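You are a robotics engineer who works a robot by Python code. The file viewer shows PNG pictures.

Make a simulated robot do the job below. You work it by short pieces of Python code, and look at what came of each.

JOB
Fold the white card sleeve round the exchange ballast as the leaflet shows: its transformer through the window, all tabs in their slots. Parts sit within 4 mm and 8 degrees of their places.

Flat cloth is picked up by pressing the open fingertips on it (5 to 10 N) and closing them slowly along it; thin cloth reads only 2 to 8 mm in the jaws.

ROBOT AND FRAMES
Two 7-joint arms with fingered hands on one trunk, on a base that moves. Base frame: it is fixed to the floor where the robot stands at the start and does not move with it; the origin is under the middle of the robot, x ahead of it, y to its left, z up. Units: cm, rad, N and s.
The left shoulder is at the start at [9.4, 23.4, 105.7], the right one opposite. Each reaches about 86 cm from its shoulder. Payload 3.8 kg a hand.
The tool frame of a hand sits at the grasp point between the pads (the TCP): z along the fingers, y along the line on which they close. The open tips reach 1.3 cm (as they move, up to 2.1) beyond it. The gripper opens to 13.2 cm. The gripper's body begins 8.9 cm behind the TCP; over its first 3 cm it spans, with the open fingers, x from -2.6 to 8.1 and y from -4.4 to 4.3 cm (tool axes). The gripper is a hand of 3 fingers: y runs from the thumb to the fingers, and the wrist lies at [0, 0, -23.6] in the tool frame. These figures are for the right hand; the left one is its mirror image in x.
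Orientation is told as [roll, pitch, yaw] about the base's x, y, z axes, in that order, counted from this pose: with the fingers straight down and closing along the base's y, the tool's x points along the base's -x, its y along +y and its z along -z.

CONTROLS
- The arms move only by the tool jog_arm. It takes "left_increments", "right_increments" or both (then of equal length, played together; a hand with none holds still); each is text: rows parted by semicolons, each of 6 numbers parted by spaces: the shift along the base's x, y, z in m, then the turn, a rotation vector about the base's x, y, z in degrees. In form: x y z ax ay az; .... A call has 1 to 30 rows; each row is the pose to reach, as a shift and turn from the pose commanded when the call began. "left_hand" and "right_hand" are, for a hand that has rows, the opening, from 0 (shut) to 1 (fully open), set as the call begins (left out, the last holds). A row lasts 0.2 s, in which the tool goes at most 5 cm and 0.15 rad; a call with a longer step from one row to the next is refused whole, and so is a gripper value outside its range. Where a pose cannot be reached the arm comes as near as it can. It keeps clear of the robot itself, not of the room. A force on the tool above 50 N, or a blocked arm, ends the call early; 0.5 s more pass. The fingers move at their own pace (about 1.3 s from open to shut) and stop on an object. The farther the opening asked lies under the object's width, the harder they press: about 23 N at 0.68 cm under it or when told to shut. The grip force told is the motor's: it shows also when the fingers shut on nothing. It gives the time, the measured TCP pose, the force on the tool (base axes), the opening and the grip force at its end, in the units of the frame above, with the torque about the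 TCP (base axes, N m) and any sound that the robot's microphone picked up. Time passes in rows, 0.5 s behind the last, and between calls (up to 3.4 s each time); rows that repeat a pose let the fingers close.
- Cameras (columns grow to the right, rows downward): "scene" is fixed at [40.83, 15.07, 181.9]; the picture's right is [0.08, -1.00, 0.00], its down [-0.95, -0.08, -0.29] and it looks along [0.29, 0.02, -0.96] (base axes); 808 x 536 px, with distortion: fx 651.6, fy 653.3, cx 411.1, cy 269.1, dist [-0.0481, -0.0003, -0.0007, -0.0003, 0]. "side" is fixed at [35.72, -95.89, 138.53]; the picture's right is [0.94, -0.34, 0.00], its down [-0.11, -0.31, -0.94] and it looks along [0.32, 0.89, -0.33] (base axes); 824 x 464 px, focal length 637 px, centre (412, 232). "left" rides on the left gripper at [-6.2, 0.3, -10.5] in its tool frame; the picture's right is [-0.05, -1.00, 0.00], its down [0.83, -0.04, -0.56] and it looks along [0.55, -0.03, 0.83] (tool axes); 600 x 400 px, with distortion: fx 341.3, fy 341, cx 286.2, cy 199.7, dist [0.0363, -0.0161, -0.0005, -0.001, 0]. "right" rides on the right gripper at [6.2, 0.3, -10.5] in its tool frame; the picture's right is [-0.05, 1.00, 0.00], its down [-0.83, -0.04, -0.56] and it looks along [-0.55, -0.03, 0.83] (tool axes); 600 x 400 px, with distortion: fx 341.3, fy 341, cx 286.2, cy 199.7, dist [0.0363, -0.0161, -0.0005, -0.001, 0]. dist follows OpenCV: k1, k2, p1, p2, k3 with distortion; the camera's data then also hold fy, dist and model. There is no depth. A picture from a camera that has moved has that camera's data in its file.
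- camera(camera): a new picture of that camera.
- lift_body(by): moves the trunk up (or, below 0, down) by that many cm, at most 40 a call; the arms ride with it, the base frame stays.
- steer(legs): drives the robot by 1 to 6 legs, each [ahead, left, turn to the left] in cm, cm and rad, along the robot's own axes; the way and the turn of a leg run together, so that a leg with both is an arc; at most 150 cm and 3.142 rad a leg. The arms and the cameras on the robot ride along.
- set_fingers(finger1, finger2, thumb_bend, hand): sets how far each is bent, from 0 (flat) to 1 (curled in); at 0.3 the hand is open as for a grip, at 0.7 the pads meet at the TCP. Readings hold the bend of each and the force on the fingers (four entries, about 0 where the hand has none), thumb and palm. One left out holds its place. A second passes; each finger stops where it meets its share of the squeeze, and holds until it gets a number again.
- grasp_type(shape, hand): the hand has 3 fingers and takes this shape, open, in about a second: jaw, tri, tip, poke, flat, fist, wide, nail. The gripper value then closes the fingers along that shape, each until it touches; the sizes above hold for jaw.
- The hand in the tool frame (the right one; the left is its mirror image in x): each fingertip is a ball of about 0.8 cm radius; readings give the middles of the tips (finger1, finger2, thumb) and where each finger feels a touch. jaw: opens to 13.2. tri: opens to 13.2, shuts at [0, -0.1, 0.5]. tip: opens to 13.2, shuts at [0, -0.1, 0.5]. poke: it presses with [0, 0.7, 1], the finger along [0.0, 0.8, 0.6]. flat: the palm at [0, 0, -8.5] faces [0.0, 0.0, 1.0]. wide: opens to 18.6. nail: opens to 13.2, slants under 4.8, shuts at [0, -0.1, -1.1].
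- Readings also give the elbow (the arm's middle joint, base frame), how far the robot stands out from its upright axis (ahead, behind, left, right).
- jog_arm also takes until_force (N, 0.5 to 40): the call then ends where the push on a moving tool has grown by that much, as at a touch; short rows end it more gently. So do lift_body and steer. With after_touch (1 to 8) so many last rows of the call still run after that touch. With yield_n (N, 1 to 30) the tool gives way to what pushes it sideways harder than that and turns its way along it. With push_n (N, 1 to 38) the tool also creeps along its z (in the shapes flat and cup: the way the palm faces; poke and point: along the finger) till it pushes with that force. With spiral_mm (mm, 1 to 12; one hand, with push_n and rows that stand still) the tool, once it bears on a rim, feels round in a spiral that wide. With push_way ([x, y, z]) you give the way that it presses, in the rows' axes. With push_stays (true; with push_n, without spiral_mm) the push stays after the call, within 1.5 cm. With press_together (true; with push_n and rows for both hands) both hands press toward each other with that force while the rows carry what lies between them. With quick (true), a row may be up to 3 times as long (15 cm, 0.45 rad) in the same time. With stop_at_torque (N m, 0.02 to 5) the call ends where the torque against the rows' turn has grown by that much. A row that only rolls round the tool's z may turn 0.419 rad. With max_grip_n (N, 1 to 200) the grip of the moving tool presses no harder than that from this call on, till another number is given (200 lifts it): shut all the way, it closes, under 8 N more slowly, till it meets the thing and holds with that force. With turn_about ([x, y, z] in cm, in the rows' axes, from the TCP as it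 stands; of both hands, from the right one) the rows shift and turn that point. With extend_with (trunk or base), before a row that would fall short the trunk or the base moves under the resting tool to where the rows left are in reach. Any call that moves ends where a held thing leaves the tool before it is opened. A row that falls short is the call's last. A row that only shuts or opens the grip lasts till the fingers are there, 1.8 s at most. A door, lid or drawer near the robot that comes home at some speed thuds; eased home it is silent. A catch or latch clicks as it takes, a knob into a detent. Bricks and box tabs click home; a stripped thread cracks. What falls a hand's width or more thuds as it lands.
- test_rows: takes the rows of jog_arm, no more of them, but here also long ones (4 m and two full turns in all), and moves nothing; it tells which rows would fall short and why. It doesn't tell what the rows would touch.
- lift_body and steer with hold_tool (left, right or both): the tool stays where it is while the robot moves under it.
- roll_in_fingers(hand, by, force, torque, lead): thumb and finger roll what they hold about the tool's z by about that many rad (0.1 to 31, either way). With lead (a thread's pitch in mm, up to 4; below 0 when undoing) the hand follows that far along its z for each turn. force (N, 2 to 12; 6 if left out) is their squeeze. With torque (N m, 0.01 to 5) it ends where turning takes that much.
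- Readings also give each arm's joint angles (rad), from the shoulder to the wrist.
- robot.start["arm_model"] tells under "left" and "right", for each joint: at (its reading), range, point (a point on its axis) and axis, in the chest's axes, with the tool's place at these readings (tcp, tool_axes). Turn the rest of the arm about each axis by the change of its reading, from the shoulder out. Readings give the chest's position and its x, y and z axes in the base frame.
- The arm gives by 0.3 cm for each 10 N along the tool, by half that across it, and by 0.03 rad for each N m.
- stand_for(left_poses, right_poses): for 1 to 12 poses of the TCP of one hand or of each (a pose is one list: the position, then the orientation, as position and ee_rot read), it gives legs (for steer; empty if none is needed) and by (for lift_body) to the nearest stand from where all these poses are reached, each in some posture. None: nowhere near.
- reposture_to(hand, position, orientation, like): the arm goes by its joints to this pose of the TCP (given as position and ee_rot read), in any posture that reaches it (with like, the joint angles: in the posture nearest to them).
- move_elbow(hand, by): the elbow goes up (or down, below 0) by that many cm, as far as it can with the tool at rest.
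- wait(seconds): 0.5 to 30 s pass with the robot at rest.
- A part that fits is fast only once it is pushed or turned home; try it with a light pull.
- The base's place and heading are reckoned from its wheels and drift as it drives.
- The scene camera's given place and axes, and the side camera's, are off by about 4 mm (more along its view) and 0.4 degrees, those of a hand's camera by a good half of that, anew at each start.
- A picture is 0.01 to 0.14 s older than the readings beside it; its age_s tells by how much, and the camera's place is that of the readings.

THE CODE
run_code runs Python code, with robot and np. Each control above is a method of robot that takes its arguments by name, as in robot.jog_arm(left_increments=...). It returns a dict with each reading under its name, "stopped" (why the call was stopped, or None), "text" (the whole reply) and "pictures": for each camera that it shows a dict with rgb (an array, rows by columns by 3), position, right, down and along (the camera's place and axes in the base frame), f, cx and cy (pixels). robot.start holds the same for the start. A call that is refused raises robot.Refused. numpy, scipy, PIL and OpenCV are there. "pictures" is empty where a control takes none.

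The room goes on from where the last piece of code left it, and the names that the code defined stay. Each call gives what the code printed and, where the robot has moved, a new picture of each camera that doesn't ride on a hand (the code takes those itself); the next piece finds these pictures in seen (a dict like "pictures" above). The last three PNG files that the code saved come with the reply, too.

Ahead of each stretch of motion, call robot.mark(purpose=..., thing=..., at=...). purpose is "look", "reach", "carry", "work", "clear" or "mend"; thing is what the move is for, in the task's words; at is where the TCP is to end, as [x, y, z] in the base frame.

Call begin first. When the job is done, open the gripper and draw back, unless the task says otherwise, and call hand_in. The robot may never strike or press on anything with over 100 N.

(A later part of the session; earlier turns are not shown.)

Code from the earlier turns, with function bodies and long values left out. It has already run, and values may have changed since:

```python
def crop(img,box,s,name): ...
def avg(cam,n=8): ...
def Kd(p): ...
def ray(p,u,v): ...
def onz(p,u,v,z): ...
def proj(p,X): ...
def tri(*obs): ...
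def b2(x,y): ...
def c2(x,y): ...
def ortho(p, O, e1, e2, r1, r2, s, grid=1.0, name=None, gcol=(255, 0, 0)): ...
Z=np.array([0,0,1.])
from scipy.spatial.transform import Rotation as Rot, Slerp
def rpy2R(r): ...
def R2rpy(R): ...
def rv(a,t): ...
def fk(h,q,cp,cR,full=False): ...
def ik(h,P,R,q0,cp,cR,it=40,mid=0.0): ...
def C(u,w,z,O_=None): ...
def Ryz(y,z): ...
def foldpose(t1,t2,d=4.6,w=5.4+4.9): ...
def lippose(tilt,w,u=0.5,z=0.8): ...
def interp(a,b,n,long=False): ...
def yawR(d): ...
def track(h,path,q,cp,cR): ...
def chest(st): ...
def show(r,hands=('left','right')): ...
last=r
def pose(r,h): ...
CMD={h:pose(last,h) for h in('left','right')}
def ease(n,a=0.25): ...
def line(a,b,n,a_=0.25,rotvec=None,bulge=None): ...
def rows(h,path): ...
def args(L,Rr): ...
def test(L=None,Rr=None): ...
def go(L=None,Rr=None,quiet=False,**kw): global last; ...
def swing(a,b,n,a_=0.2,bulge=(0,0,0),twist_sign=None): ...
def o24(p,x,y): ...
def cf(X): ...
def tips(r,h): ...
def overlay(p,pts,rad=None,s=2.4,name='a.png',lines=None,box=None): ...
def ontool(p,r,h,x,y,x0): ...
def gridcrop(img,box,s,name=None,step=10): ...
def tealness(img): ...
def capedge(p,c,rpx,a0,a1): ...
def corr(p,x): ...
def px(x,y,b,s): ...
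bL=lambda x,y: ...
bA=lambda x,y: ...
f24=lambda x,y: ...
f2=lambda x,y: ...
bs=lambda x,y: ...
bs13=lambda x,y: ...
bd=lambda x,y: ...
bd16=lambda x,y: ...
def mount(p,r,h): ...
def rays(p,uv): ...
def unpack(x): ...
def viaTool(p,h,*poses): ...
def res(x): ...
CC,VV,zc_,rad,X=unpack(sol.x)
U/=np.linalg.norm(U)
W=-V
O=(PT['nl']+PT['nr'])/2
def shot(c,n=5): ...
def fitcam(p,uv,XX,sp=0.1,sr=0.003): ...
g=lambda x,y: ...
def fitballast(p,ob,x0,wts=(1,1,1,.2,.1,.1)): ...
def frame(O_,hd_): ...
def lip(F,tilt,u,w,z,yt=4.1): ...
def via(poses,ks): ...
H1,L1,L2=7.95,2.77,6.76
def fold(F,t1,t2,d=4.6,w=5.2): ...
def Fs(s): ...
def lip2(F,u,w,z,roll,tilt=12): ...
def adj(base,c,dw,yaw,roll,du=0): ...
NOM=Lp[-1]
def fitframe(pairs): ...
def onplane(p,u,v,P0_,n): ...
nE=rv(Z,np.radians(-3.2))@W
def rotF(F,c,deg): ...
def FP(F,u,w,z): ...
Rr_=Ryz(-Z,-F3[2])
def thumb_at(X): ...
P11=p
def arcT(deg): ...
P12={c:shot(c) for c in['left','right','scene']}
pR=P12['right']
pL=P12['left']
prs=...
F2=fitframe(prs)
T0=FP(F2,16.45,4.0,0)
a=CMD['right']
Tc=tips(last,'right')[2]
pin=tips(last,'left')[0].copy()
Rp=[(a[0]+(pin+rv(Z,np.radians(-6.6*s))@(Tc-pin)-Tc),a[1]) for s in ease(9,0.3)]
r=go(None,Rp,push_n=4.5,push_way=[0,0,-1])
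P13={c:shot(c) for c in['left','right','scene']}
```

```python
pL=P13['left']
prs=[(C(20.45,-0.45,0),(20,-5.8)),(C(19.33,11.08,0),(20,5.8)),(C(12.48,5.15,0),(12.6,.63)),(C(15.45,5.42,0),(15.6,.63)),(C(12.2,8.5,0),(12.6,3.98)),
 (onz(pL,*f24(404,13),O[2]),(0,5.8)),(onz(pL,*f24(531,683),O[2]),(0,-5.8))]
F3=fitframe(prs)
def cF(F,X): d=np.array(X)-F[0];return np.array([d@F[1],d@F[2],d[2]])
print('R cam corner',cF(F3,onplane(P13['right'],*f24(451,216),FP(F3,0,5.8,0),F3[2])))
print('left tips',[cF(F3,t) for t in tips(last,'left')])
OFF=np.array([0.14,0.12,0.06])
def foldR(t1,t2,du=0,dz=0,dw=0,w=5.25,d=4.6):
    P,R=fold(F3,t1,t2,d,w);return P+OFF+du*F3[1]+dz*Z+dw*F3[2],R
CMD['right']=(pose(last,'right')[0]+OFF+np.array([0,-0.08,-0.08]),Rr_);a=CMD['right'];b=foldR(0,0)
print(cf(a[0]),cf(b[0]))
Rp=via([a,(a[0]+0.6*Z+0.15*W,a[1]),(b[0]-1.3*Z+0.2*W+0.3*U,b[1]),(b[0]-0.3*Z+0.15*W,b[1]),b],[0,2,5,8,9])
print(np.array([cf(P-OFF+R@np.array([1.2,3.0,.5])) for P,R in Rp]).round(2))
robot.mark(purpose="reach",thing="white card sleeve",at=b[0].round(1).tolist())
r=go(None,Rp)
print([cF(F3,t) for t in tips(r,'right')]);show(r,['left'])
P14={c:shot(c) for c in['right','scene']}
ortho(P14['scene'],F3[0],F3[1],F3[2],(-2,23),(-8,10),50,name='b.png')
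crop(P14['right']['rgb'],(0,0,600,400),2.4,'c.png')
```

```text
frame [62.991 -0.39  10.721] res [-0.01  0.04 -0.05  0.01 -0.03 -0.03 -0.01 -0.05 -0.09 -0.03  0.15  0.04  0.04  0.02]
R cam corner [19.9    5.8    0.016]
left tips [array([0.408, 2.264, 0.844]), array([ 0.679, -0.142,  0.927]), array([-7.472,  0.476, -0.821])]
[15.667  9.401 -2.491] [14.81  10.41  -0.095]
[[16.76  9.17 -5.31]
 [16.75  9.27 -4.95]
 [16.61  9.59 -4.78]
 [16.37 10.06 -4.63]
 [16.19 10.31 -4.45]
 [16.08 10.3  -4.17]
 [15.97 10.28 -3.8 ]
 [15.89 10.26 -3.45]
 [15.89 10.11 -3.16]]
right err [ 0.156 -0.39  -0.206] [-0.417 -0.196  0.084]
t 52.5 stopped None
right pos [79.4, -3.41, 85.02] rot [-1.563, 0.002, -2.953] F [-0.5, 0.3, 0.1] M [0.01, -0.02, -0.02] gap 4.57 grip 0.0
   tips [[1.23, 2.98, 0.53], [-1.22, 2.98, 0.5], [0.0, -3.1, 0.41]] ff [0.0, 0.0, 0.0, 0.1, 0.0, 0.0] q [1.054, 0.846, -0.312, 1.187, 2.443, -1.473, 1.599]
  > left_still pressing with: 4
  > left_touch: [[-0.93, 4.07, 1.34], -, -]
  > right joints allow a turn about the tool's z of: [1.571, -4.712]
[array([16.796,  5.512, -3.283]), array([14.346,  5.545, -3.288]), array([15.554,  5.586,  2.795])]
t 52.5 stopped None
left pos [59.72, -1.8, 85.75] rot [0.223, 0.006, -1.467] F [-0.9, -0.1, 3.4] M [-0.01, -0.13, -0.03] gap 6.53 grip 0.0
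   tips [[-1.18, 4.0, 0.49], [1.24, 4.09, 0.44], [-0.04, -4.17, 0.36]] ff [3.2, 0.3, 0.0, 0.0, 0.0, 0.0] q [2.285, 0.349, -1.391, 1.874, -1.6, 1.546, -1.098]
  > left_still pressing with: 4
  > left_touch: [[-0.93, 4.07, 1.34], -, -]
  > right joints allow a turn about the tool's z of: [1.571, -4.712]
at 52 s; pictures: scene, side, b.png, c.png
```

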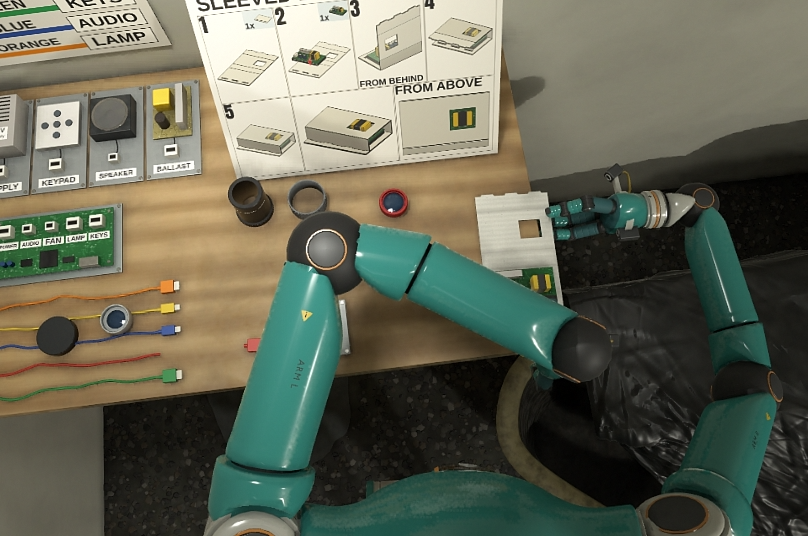

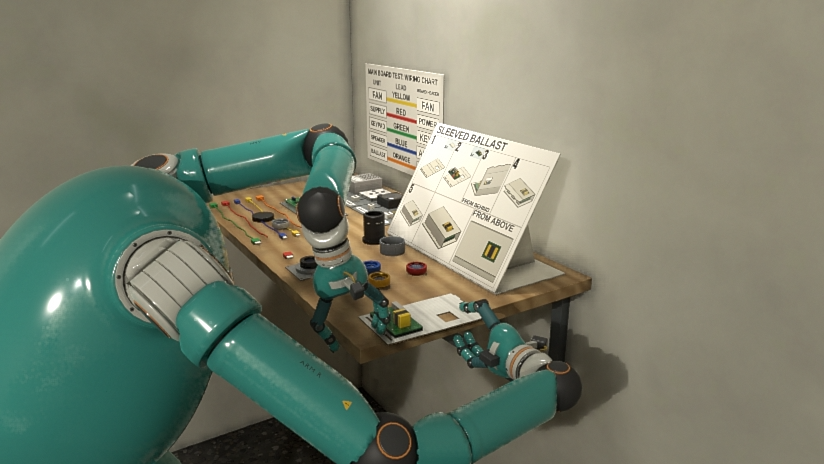

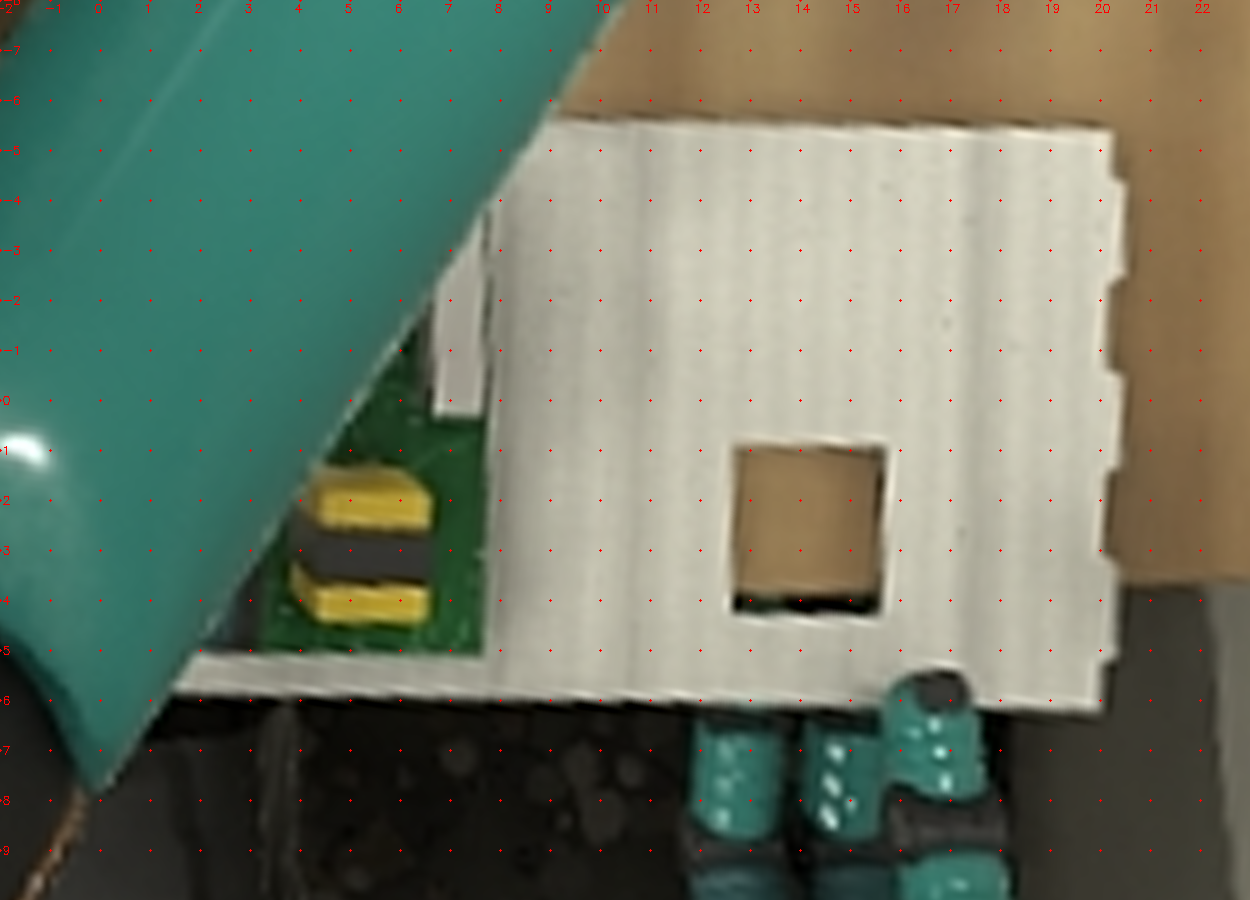

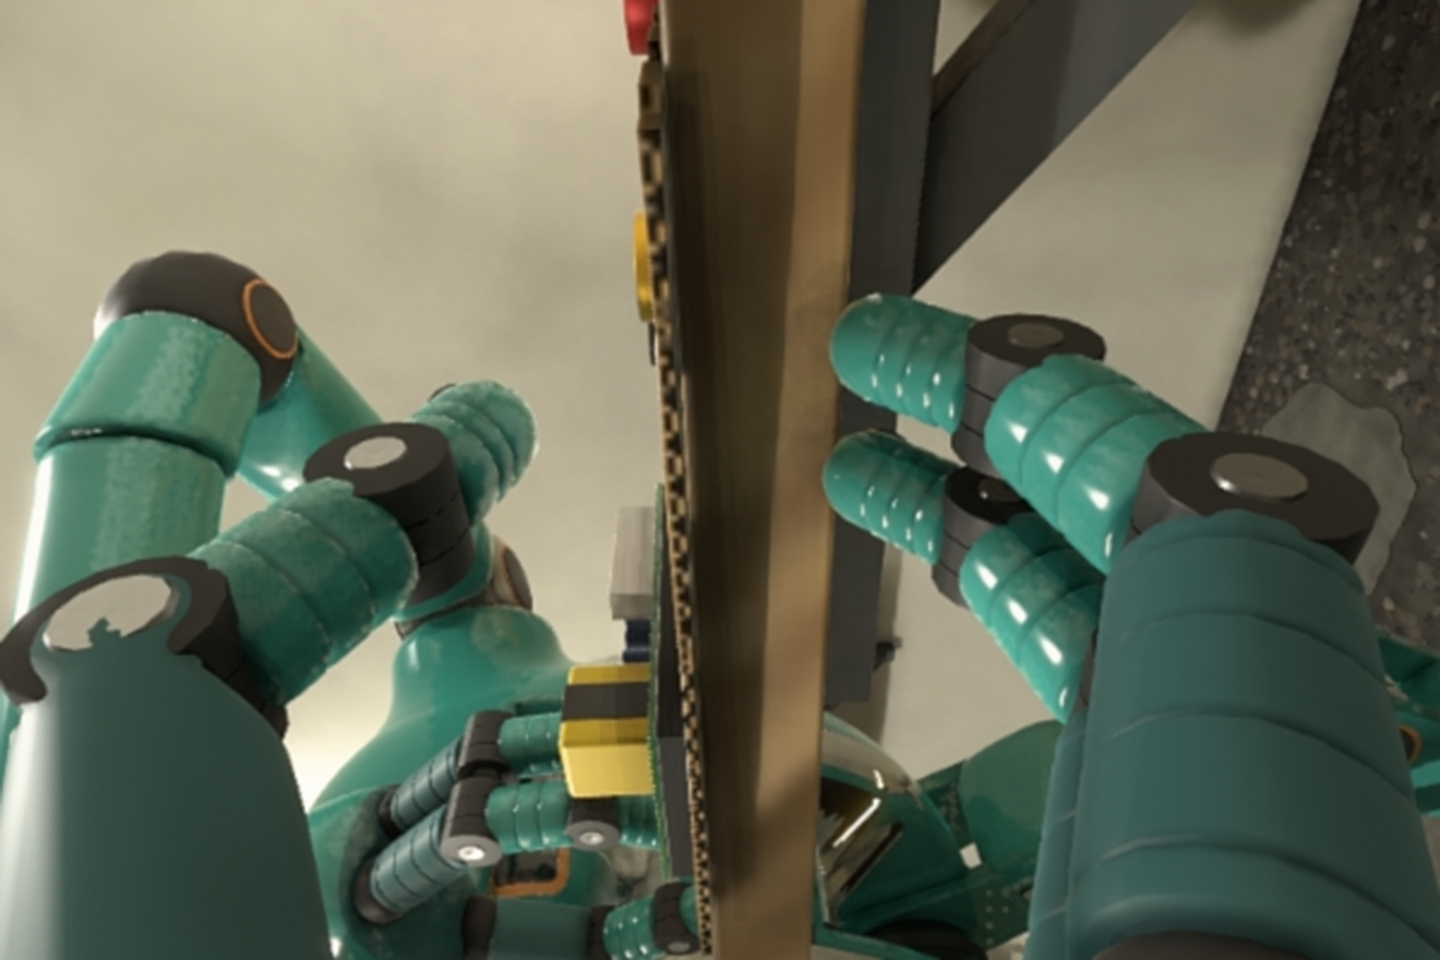

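```python
pL=shot('left');crop(pL['rgb'],(0,0,300,320),3.6,'a.png')
pR=P14['right']
P_,R_=pose(last,'right')
for x,y in[(652,200),(675,480),(690,700),(704,930)]:
    X=onplane(pR,*f24(x,y),FP(F3,15,6.15,0),F3[2]);print(cF(F3,X),R_.T@(X-P_))
print(cF(F3,pR['position']),cF(F3,P_))
```

```text
[19.15   6.15  -0.005] [ 3.59  -0.288 -0.137]
[14.989  6.15  -0.068] [-0.572 -0.234 -0.131]
[10.071  6.15  -0.089] [-5.49  -0.223 -0.123]
[ 2.044  6.15  -0.087] [-13.517  -0.241  -0.112]
[21.924 16.473 -0.497] [15.561  6.02  -0.301]
at 52 s; pictures: a.png
```

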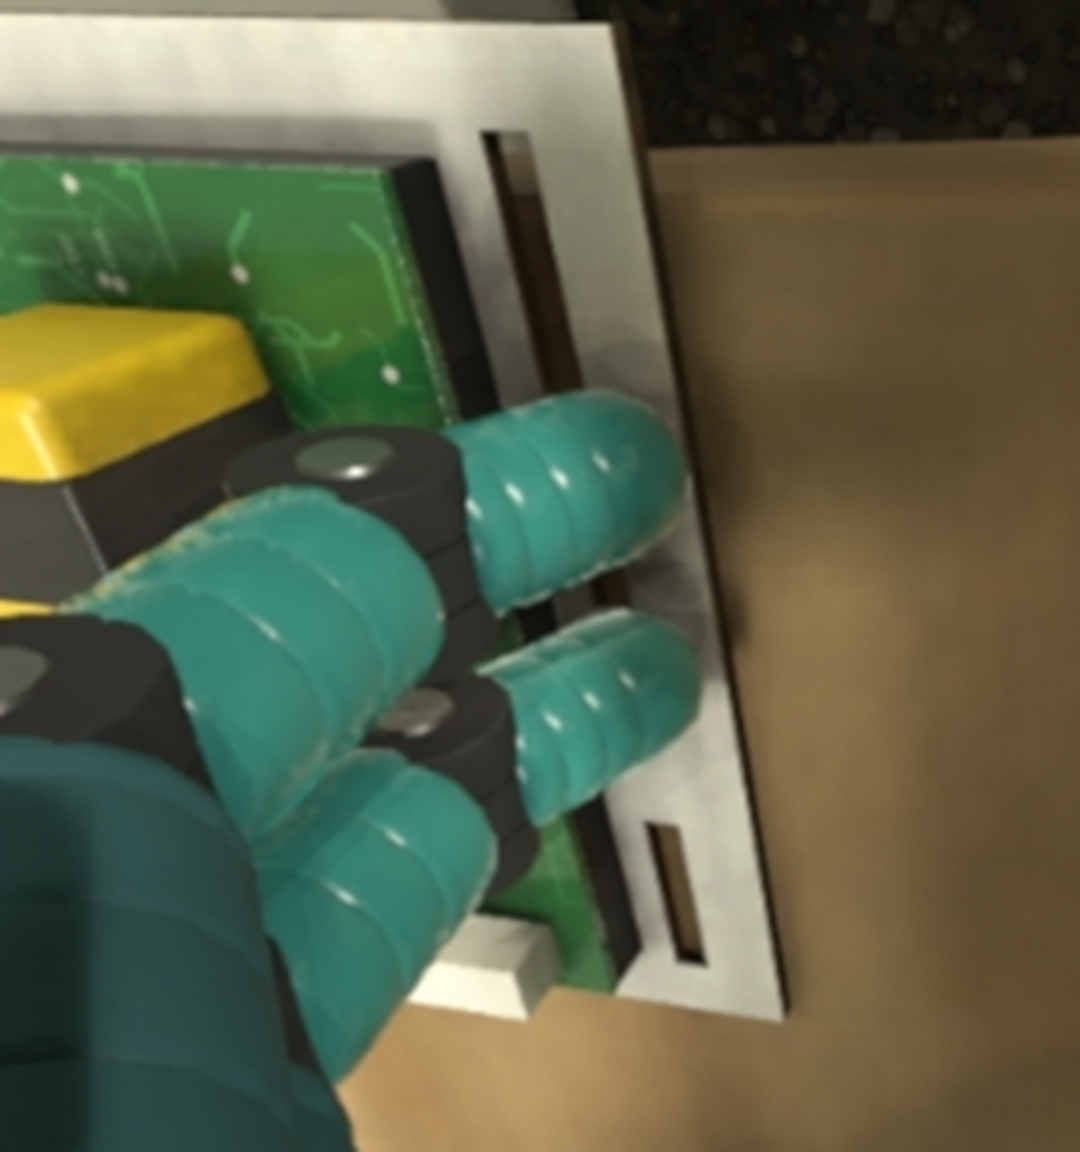

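```python
k=lambda x,y:px(x,y,(0,0),3.6)
prs=[(FP(F3,*a_,0),b_) for a_,b_ in[((20.27,-5.42),(20,-5.8)),((20.05,6.22),(20,5.8)),((12.7,.87),(12.6,.63)),((15.75,.9),(15.6,.63)),((15.65,4.3),(15.6,3.98)),((12.62,4.27),(12.6,3.98))]]+[(onz(pL,*k(611,24),O[2]),(0,5.8)),(onz(pL,*k(783,1022),O[2]),(0,-5.8))]
F4=fitframe(prs)
print('ballast corners',[cF(F4,onz(pL,*k(x,y),O[2])) for x,y in[(436,158),(641,950)]])
a=CMD['right'];Q=rv(Z,np.radians(-1.1))
b=(a[0]+0.27*Z-0.2*F4[1]-0.03*F4[2],Q@a[1])
r=go(None,[((a[0]+b[0])/2,b[1]),b,b,b],right_hand=0.0,max_grip_n=15)
print([cF(F4,t) for t in tips(r,'right')]);show(r,['left'])
P15={c:shot(c) for c in['right','scene']}
ortho(P15['scene'],F4[0],F4[1],F4[2],(-2,23),(-8,10),50,name='b.png')
crop(P15['right']['rgb'],(0,0,600,400),2.4,'c.png')
```

```text
frame [63.088 -0.373  9.575] res [-0.05 -0.03 -0.07  0.01 -0.01 -0.02 -0.06 -0.06 -0.03  0.   -0.01  0.04  0.18  0.02  0.06  0.04]
ballast corners [array([1.73 , 4.756, 0.   ]), array([ 1.791, -4.815,  0.   ])]
right err [-0.022 -0.366 -0.156] [-0.44  -0.076  0.325]
t 53.8 stopped None
right pos [79.02, -3.39, 85.34] rot [-1.563, 0.0, -2.968] F [-0.4, 0.3, 0.5] M [0.0, 0.01, 0.02] gap 1.84 grip 0.0
   tips [[1.17, 1.75, 0.35], [-1.19, 1.69, 0.59], [0.01, -1.8, 0.41]] ff [0.1, 0.0, 0.1, 0.0, 0.0, 0.0] q [1.028, 0.859, -0.3, 1.236, 2.447, -1.438, 1.613]
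  > left_mean force: [-1.99, 0.04, 4.41]
  > left_still pressing with: 4
  > left_touch: [[-0.98, 4.19, 1.39], -, -]
  > right_mean force: [0.42, -0.14, -0.18]
  > right joints allow a turn about the tool's z of: [1.571, -4.887]
[array([16.376,  5.281, -1.734]), array([14.014,  5.056, -1.676]), array([15.215,  5.201,  1.815])]
t 53.8 stopped None
left pos [59.7, -1.81, 85.77] rot [0.223, 0.006, -1.467] F [-1.5, 0.1, 3.9] M [0.01, -0.19, 0.01] gap 6.55 grip 0.0
   tips [[-1.18, 4.1, 0.53], [1.24, 4.09, 0.44], [-0.04, -4.17, 0.36]] ff [4.1, 0.1, 0.0, 0.0, 0.1, 0.0] q [2.285, 0.349, -1.391, 1.876, -1.6, 1.546, -1.098]
  > left_mean force: [-1.99, 0.04, 4.41]
  > left_still pressing with: 4
  > left_touch: [[-0.98, 4.19, 1.39], -, -]
  > right_mean force: [0.42, -0.14, -0.18]
  > right joints allow a turn about the tool's z of: [1.571, -4.887]
at 54 s; pictures: scene, side, b.png, c.png
```

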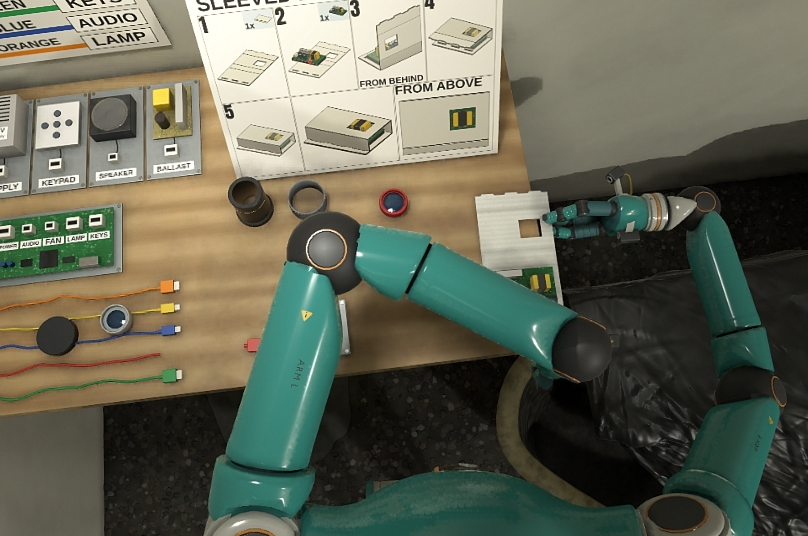

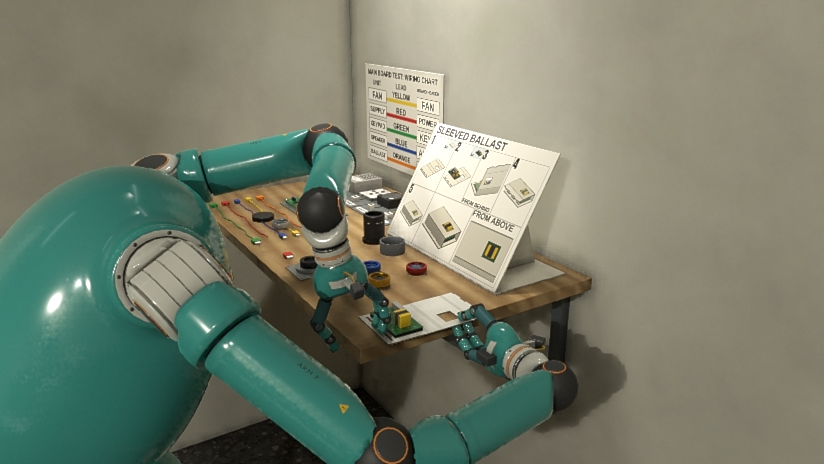

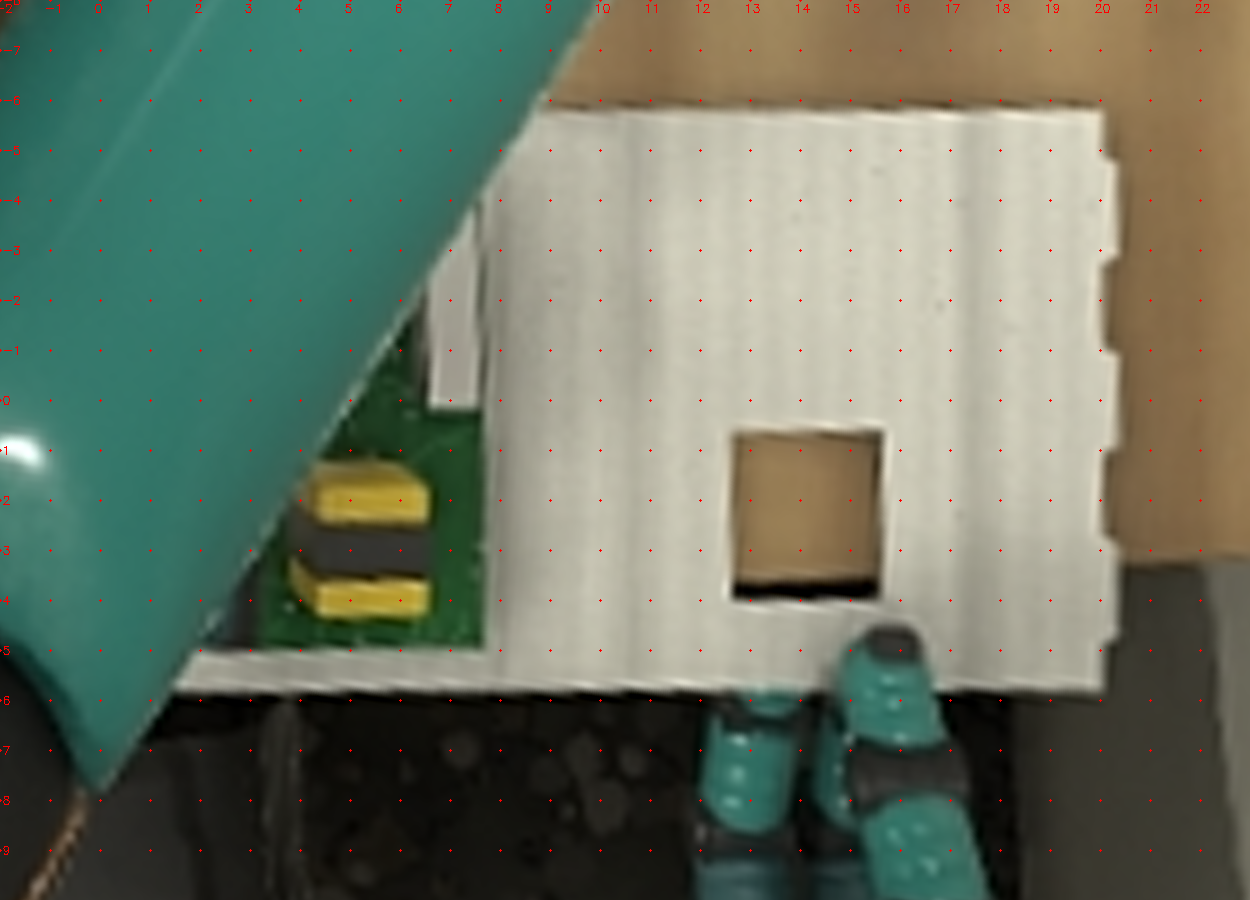

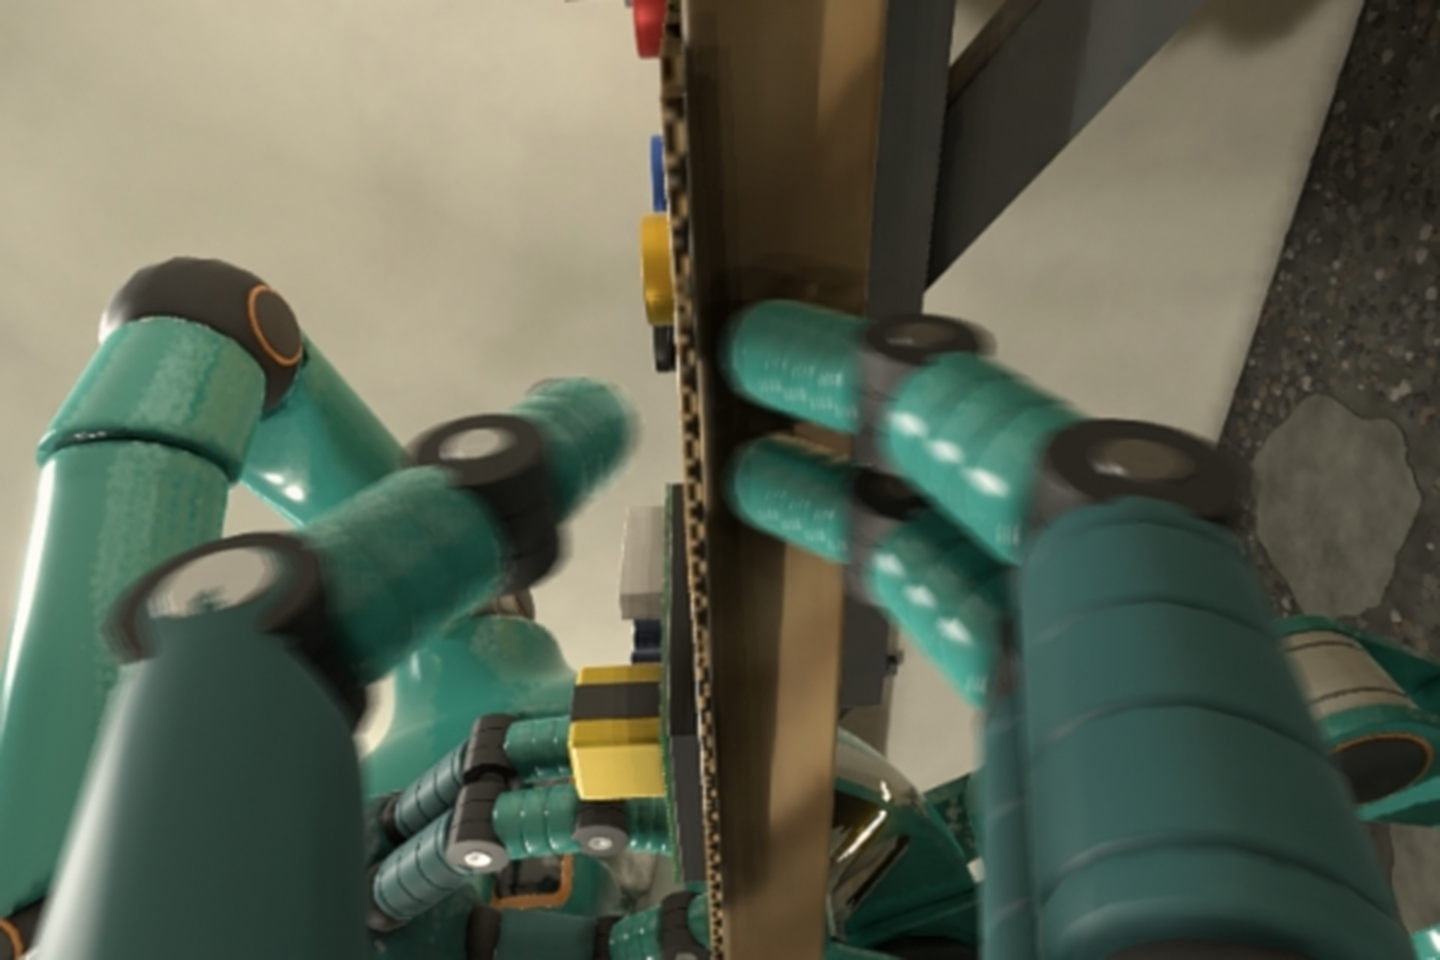

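```python
robot.mark(purpose="work",thing="white card sleeve",at=list(last['left_position']))
CMD['left']=NOM
r=go([NOM]*4,push_n=8,push_way=[0,0,-1],push_stays=True,quiet=True);show(r)
print([cF(F4,t) for t in tips(r,'right')],cF(F4,pose(r,'right')[0]))
P15={c:shot(c) for c in['right']}
crop(P15['right']['rgb'],(0,0,600,400),2.4,'c.png')
```

```text
t 55.7 stopped None
left pos [59.68, -1.81, 85.78] rot [0.23, 0.008, -1.463] F [0.1, 0.2, 8.9] M [0.12, -0.38, 0.05] gap 6.62 grip 0.1
   tips [[-1.21, 4.27, 0.58], [1.24, 4.09, 0.44], [-0.04, -4.17, 0.36]] ff [1.8, 7.3, 0.0, 0.0, 0.1, 0.0] q [2.286, 0.346, -1.395, 1.876, -1.607, 1.548, -1.089]
right pos [79.01, -3.36, 85.34] rot [-1.563, 0.0, -2.968] F [0.4, 0.7, 0.5] M [-0.02, 0.02, -0.03] gap 0.04 grip 14.5
   tips [[1.22, 0.76, 0.48], [-1.13, 0.69, 0.55], [0.04, -0.8, 0.29]] ff [6.0, 6.6, 0.1, 0.0, 12.4, 0.0] q [1.028, 0.859, -0.3, 1.234, 2.445, -1.44, 1.613]
  > left_mean force: [-0.37, 0.46, 7.02]
  > left_still pressing with: 8
  > left_touch: [[-1.41, 4.4, 1.4], [0.85, 4.2, 1.38], -]
  > right_mean force: [0.25, 0.28, -0.13]
  > right_touch: [[1.13, 0.09, 0.43], [-1.12, 0.12, 0.44], [-0.01, -0.18, 0.32]]
  > left joints allow a turn about the tool's z of: [1.745, -4.189]
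[array([16.42 ,  5.112, -0.745]), array([14.07 ,  5.057, -0.676]), array([15.241,  5.298,  0.816])] [15.203  5.594  0.019]
at 56 s; pictures: scene, side, c.png
```

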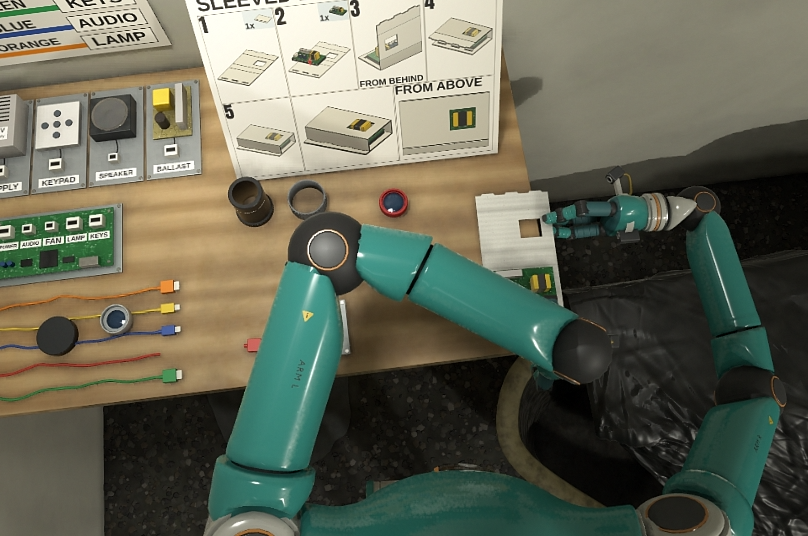

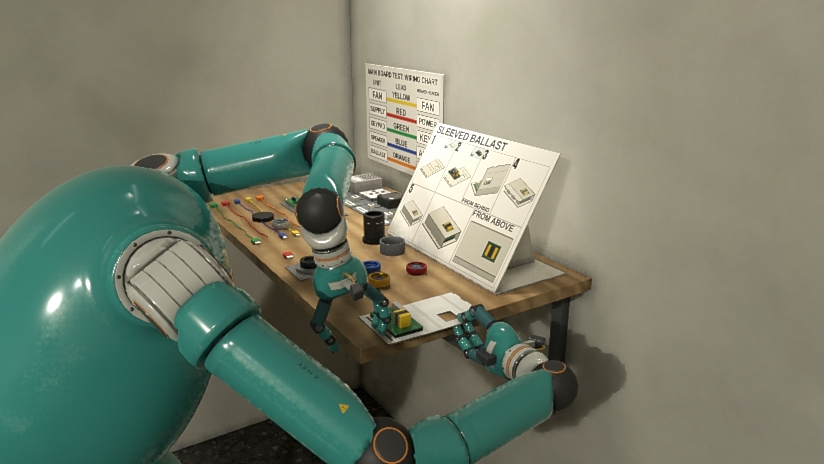

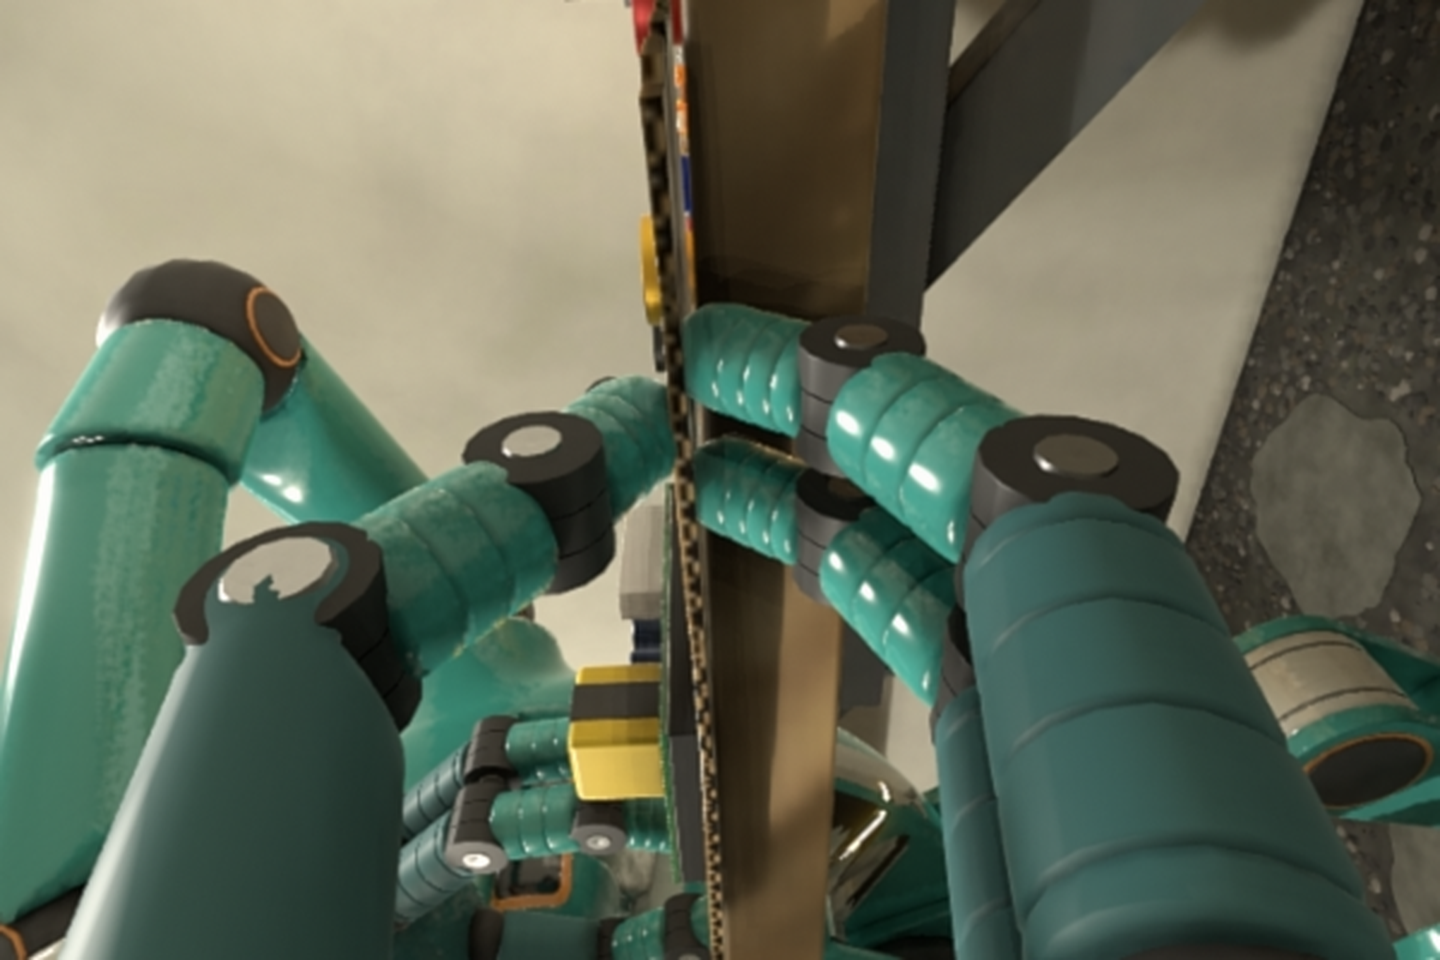

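```python
Pm,Rm=pose(last,'right');OFF=CMD['right'][0]-Pm;print(OFF)
DP=4.48;WP=5.59
def foldR(t1,t2,du=0,dz=0,dw=0,F=None):
    F=F or F4;O_,U_,W_=F;t1=np.radians(t1);t2=np.radians(t2);a=t1+t2
    u=H1+L1*np.cos(t1)+DP*np.cos(a)+du;z=-0.09+L1*np.sin(t1)+DP*np.sin(a)+dz;n=-np.sin(a)*U_+np.cos(a)*Z
    R=Ryz(-n,-W_);return O_+u*U_+(WP+dw)*W_+z*Z+0.04*R[:,1]+OFF,R
print(foldR(1.2,0)[0]-CMD['right'][0],np.degrees(Rot.from_matrix(foldR(0,0)[1]@CMD['right'][1].T).as_rotvec()))
Rp=[foldR(2+43*s,6*s,-0.04*min(1,3*s),0.03) for s in ease(12,0.3)]
robot.mark(purpose="work",thing="white card sleeve",at=foldR(90,88)[0].round(1).tolist())
r=go(None,Rp,until_force=10);show(r,['left'])
P16={c:shot(c) for c in['left','right','scene','side']}
crop(P16['left']['rgb'],(0,0,300,320),3,'a.png')
crop(P16['side']['rgb'],(340,250,540,380),6,'b.png')
crop(P16['right']['rgb'],(0,0,600,400),2.4,'c.png')
```

```text
[0.032 0.336 0.156]
[-0.004  0.003  0.003] [ 0.     0.    -0.046]
right err [ 0.078 -0.217 -0.193] [-0.552 -0.147 -0.218]
t 59.0 stopped None
right pos [76.67, -3.65, 90.64] rot [-1.555, 0.891, -2.966] F [2.5, -0.7, -0.4] M [-0.05, -0.04, -0.01] gap 0.04 grip 15.2
   tips [[1.22, 0.76, 0.48], [-1.13, 0.69, 0.55], [0.04, -0.8, 0.29]] ff [6.5, 7.5, 0.1, 0.1, 12.3, 0.0] q [0.941, 0.836, -0.079, 1.463, 2.337, -1.422, 0.955]
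  > left_still pressing with: 8
  > left_touch: [[-1.32, 4.19, 1.43], -, -]
  > right_touch: [[1.12, 0.17, 0.55], [-1.22, 0.22, 0.52], [0.04, -0.12, 0.28]]
  > right joints allow a turn about the tool's z of: [2.269, -4.189]
t 59.0 stopped None
left pos [59.73, -1.81, 85.83] rot [0.229, 0.006, -1.462] F [-0.6, 1.2, 7.3] M [-0.07, -0.34, 0.0] gap 6.59 grip 0.1
   tips [[-1.12, 3.92, 0.52], [1.14, 4.23, 0.59], [-0.04, -4.17, 0.36]] ff [7.5, 0.0, 0.1, 0.1, 0.1, 0.0] q [2.285, 0.347, -1.395, 1.878, -1.609, 1.546, -1.091]
  > left_still pressing with: 8
  > left_touch: [[-1.32, 4.19, 1.43], -, -]
  > right_touch: [[1.12, 0.17, 0.55], [-1.22, 0.22, 0.52], [0.04, -0.12, 0.28]]
  > right joints allow a turn about the tool's z of: [2.269, -4.189]
at 59 s; pictures: scene, side, a.png, b.png, c.png
```

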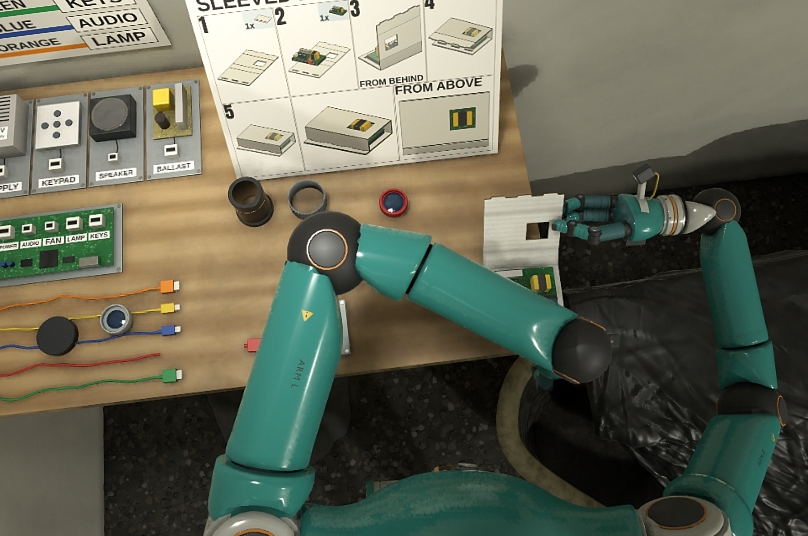

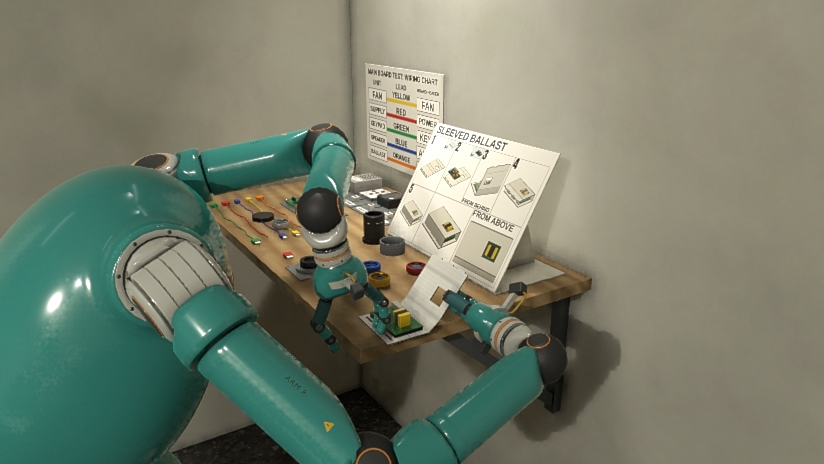

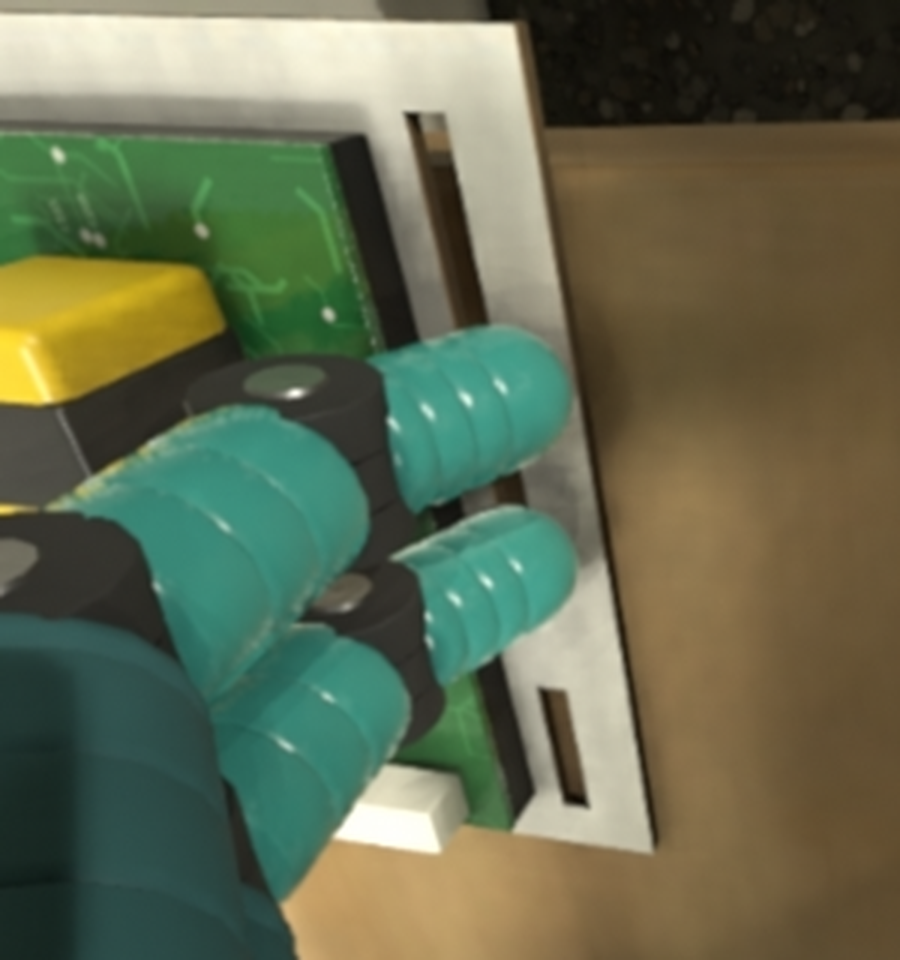

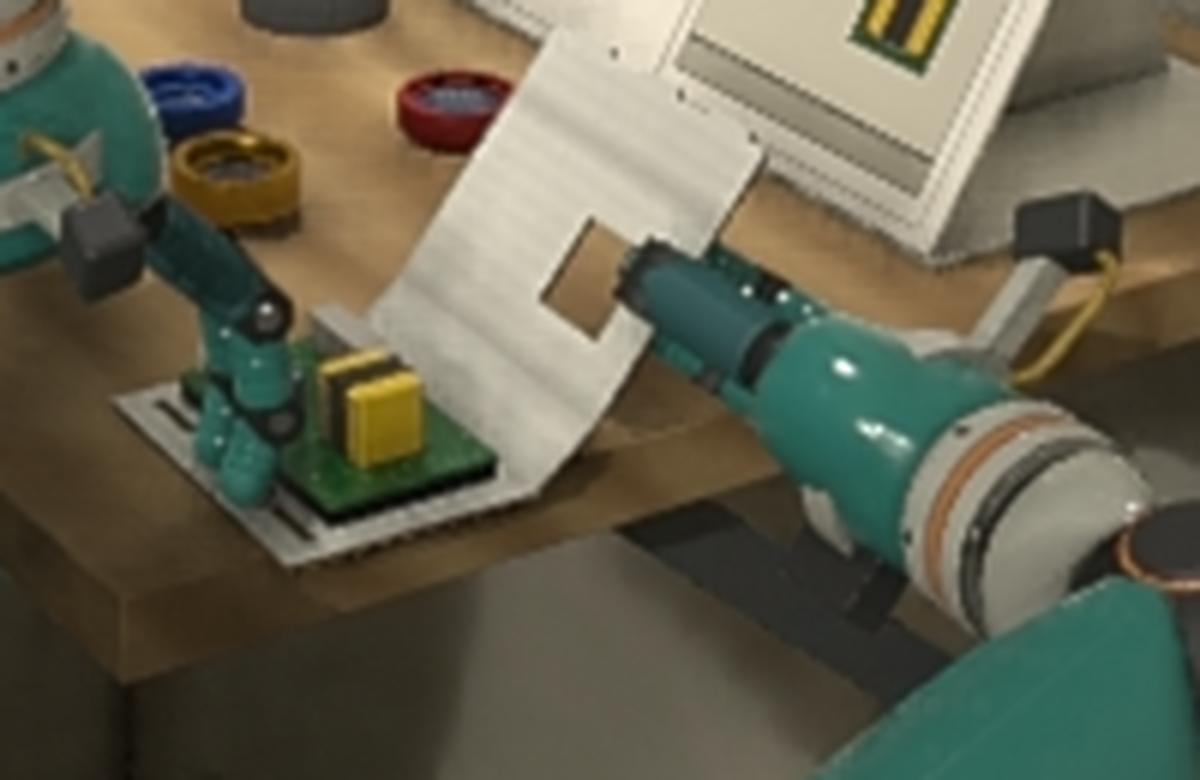

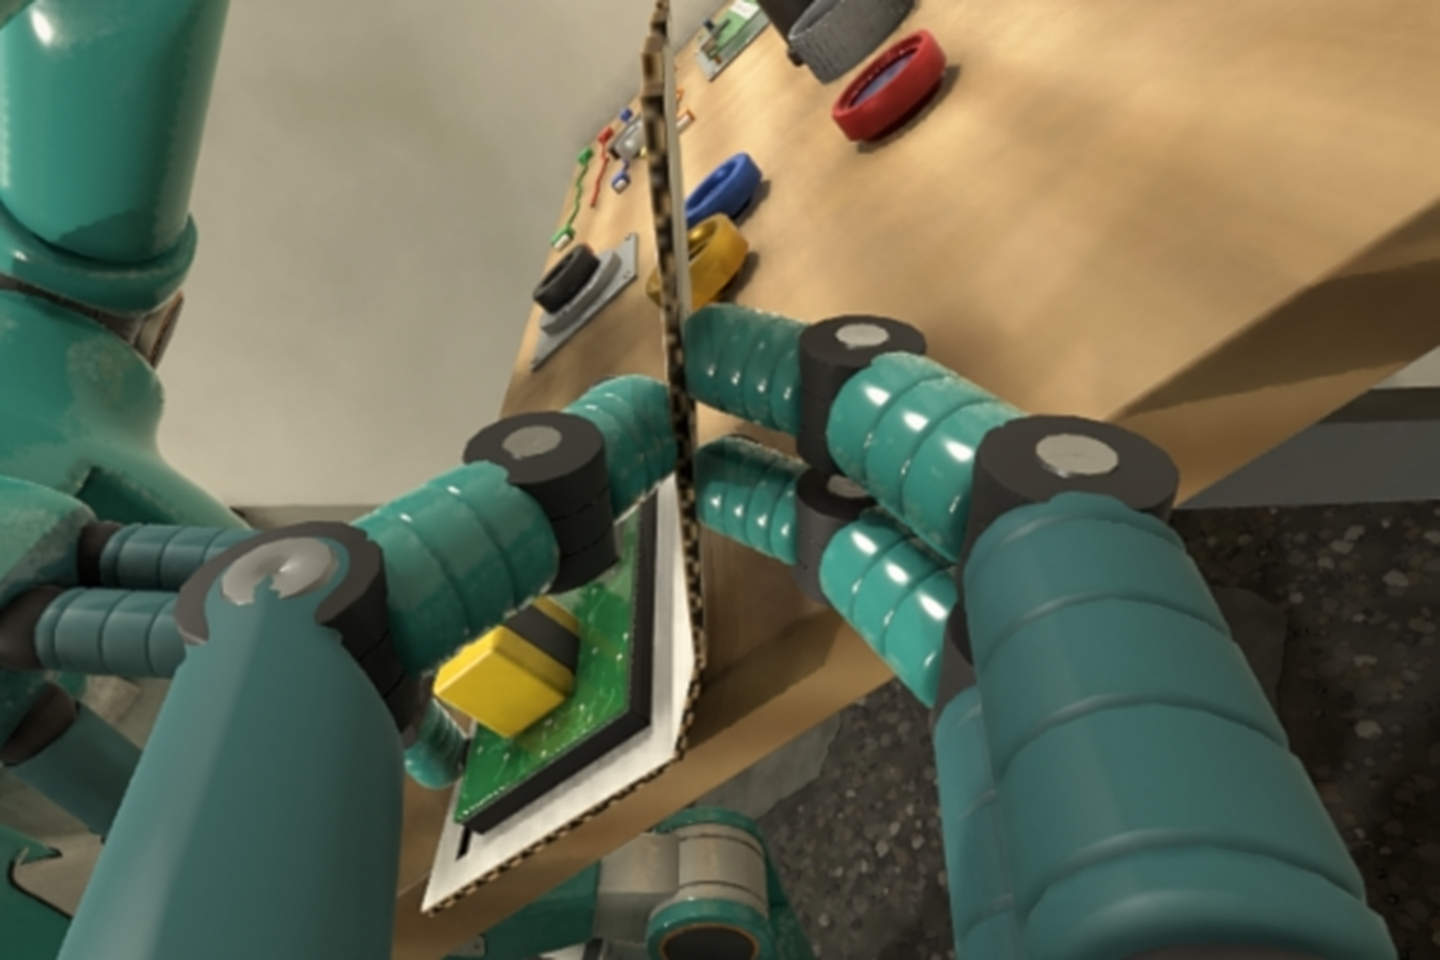

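```python
def shotR(n=5):
    p=avg('right',n);return corr(viaTool(p,'right',pose(last,'right'),(CMD['right'][0]-OFF,CMD['right'][1])),CC['right'])
def profile(p,F,name,w=5.8,r1=(-3,18),r2=(-13,2),s=60):
    return ortho(p,FP(F,0,w,0),F[1],-Z,r1,r2,s,name=name)
pR=shotR();profile(pR,F4,'a.png')
print([cF(F4,onplane(pR,*f24(x,y),FP(F4,0,5.8,0),F4[2])) for x,y in[(425,910),(681,757),(701,655),(652,97)]])
```

```text
[array([ 0.049,  5.8  , -0.081]), array([8.034, 5.8  , 0.015]), array([10.169,  5.8  ,  1.874]), array([15.694,  5.8  ,  9.094])]
at 59 s; pictures: a.png
```

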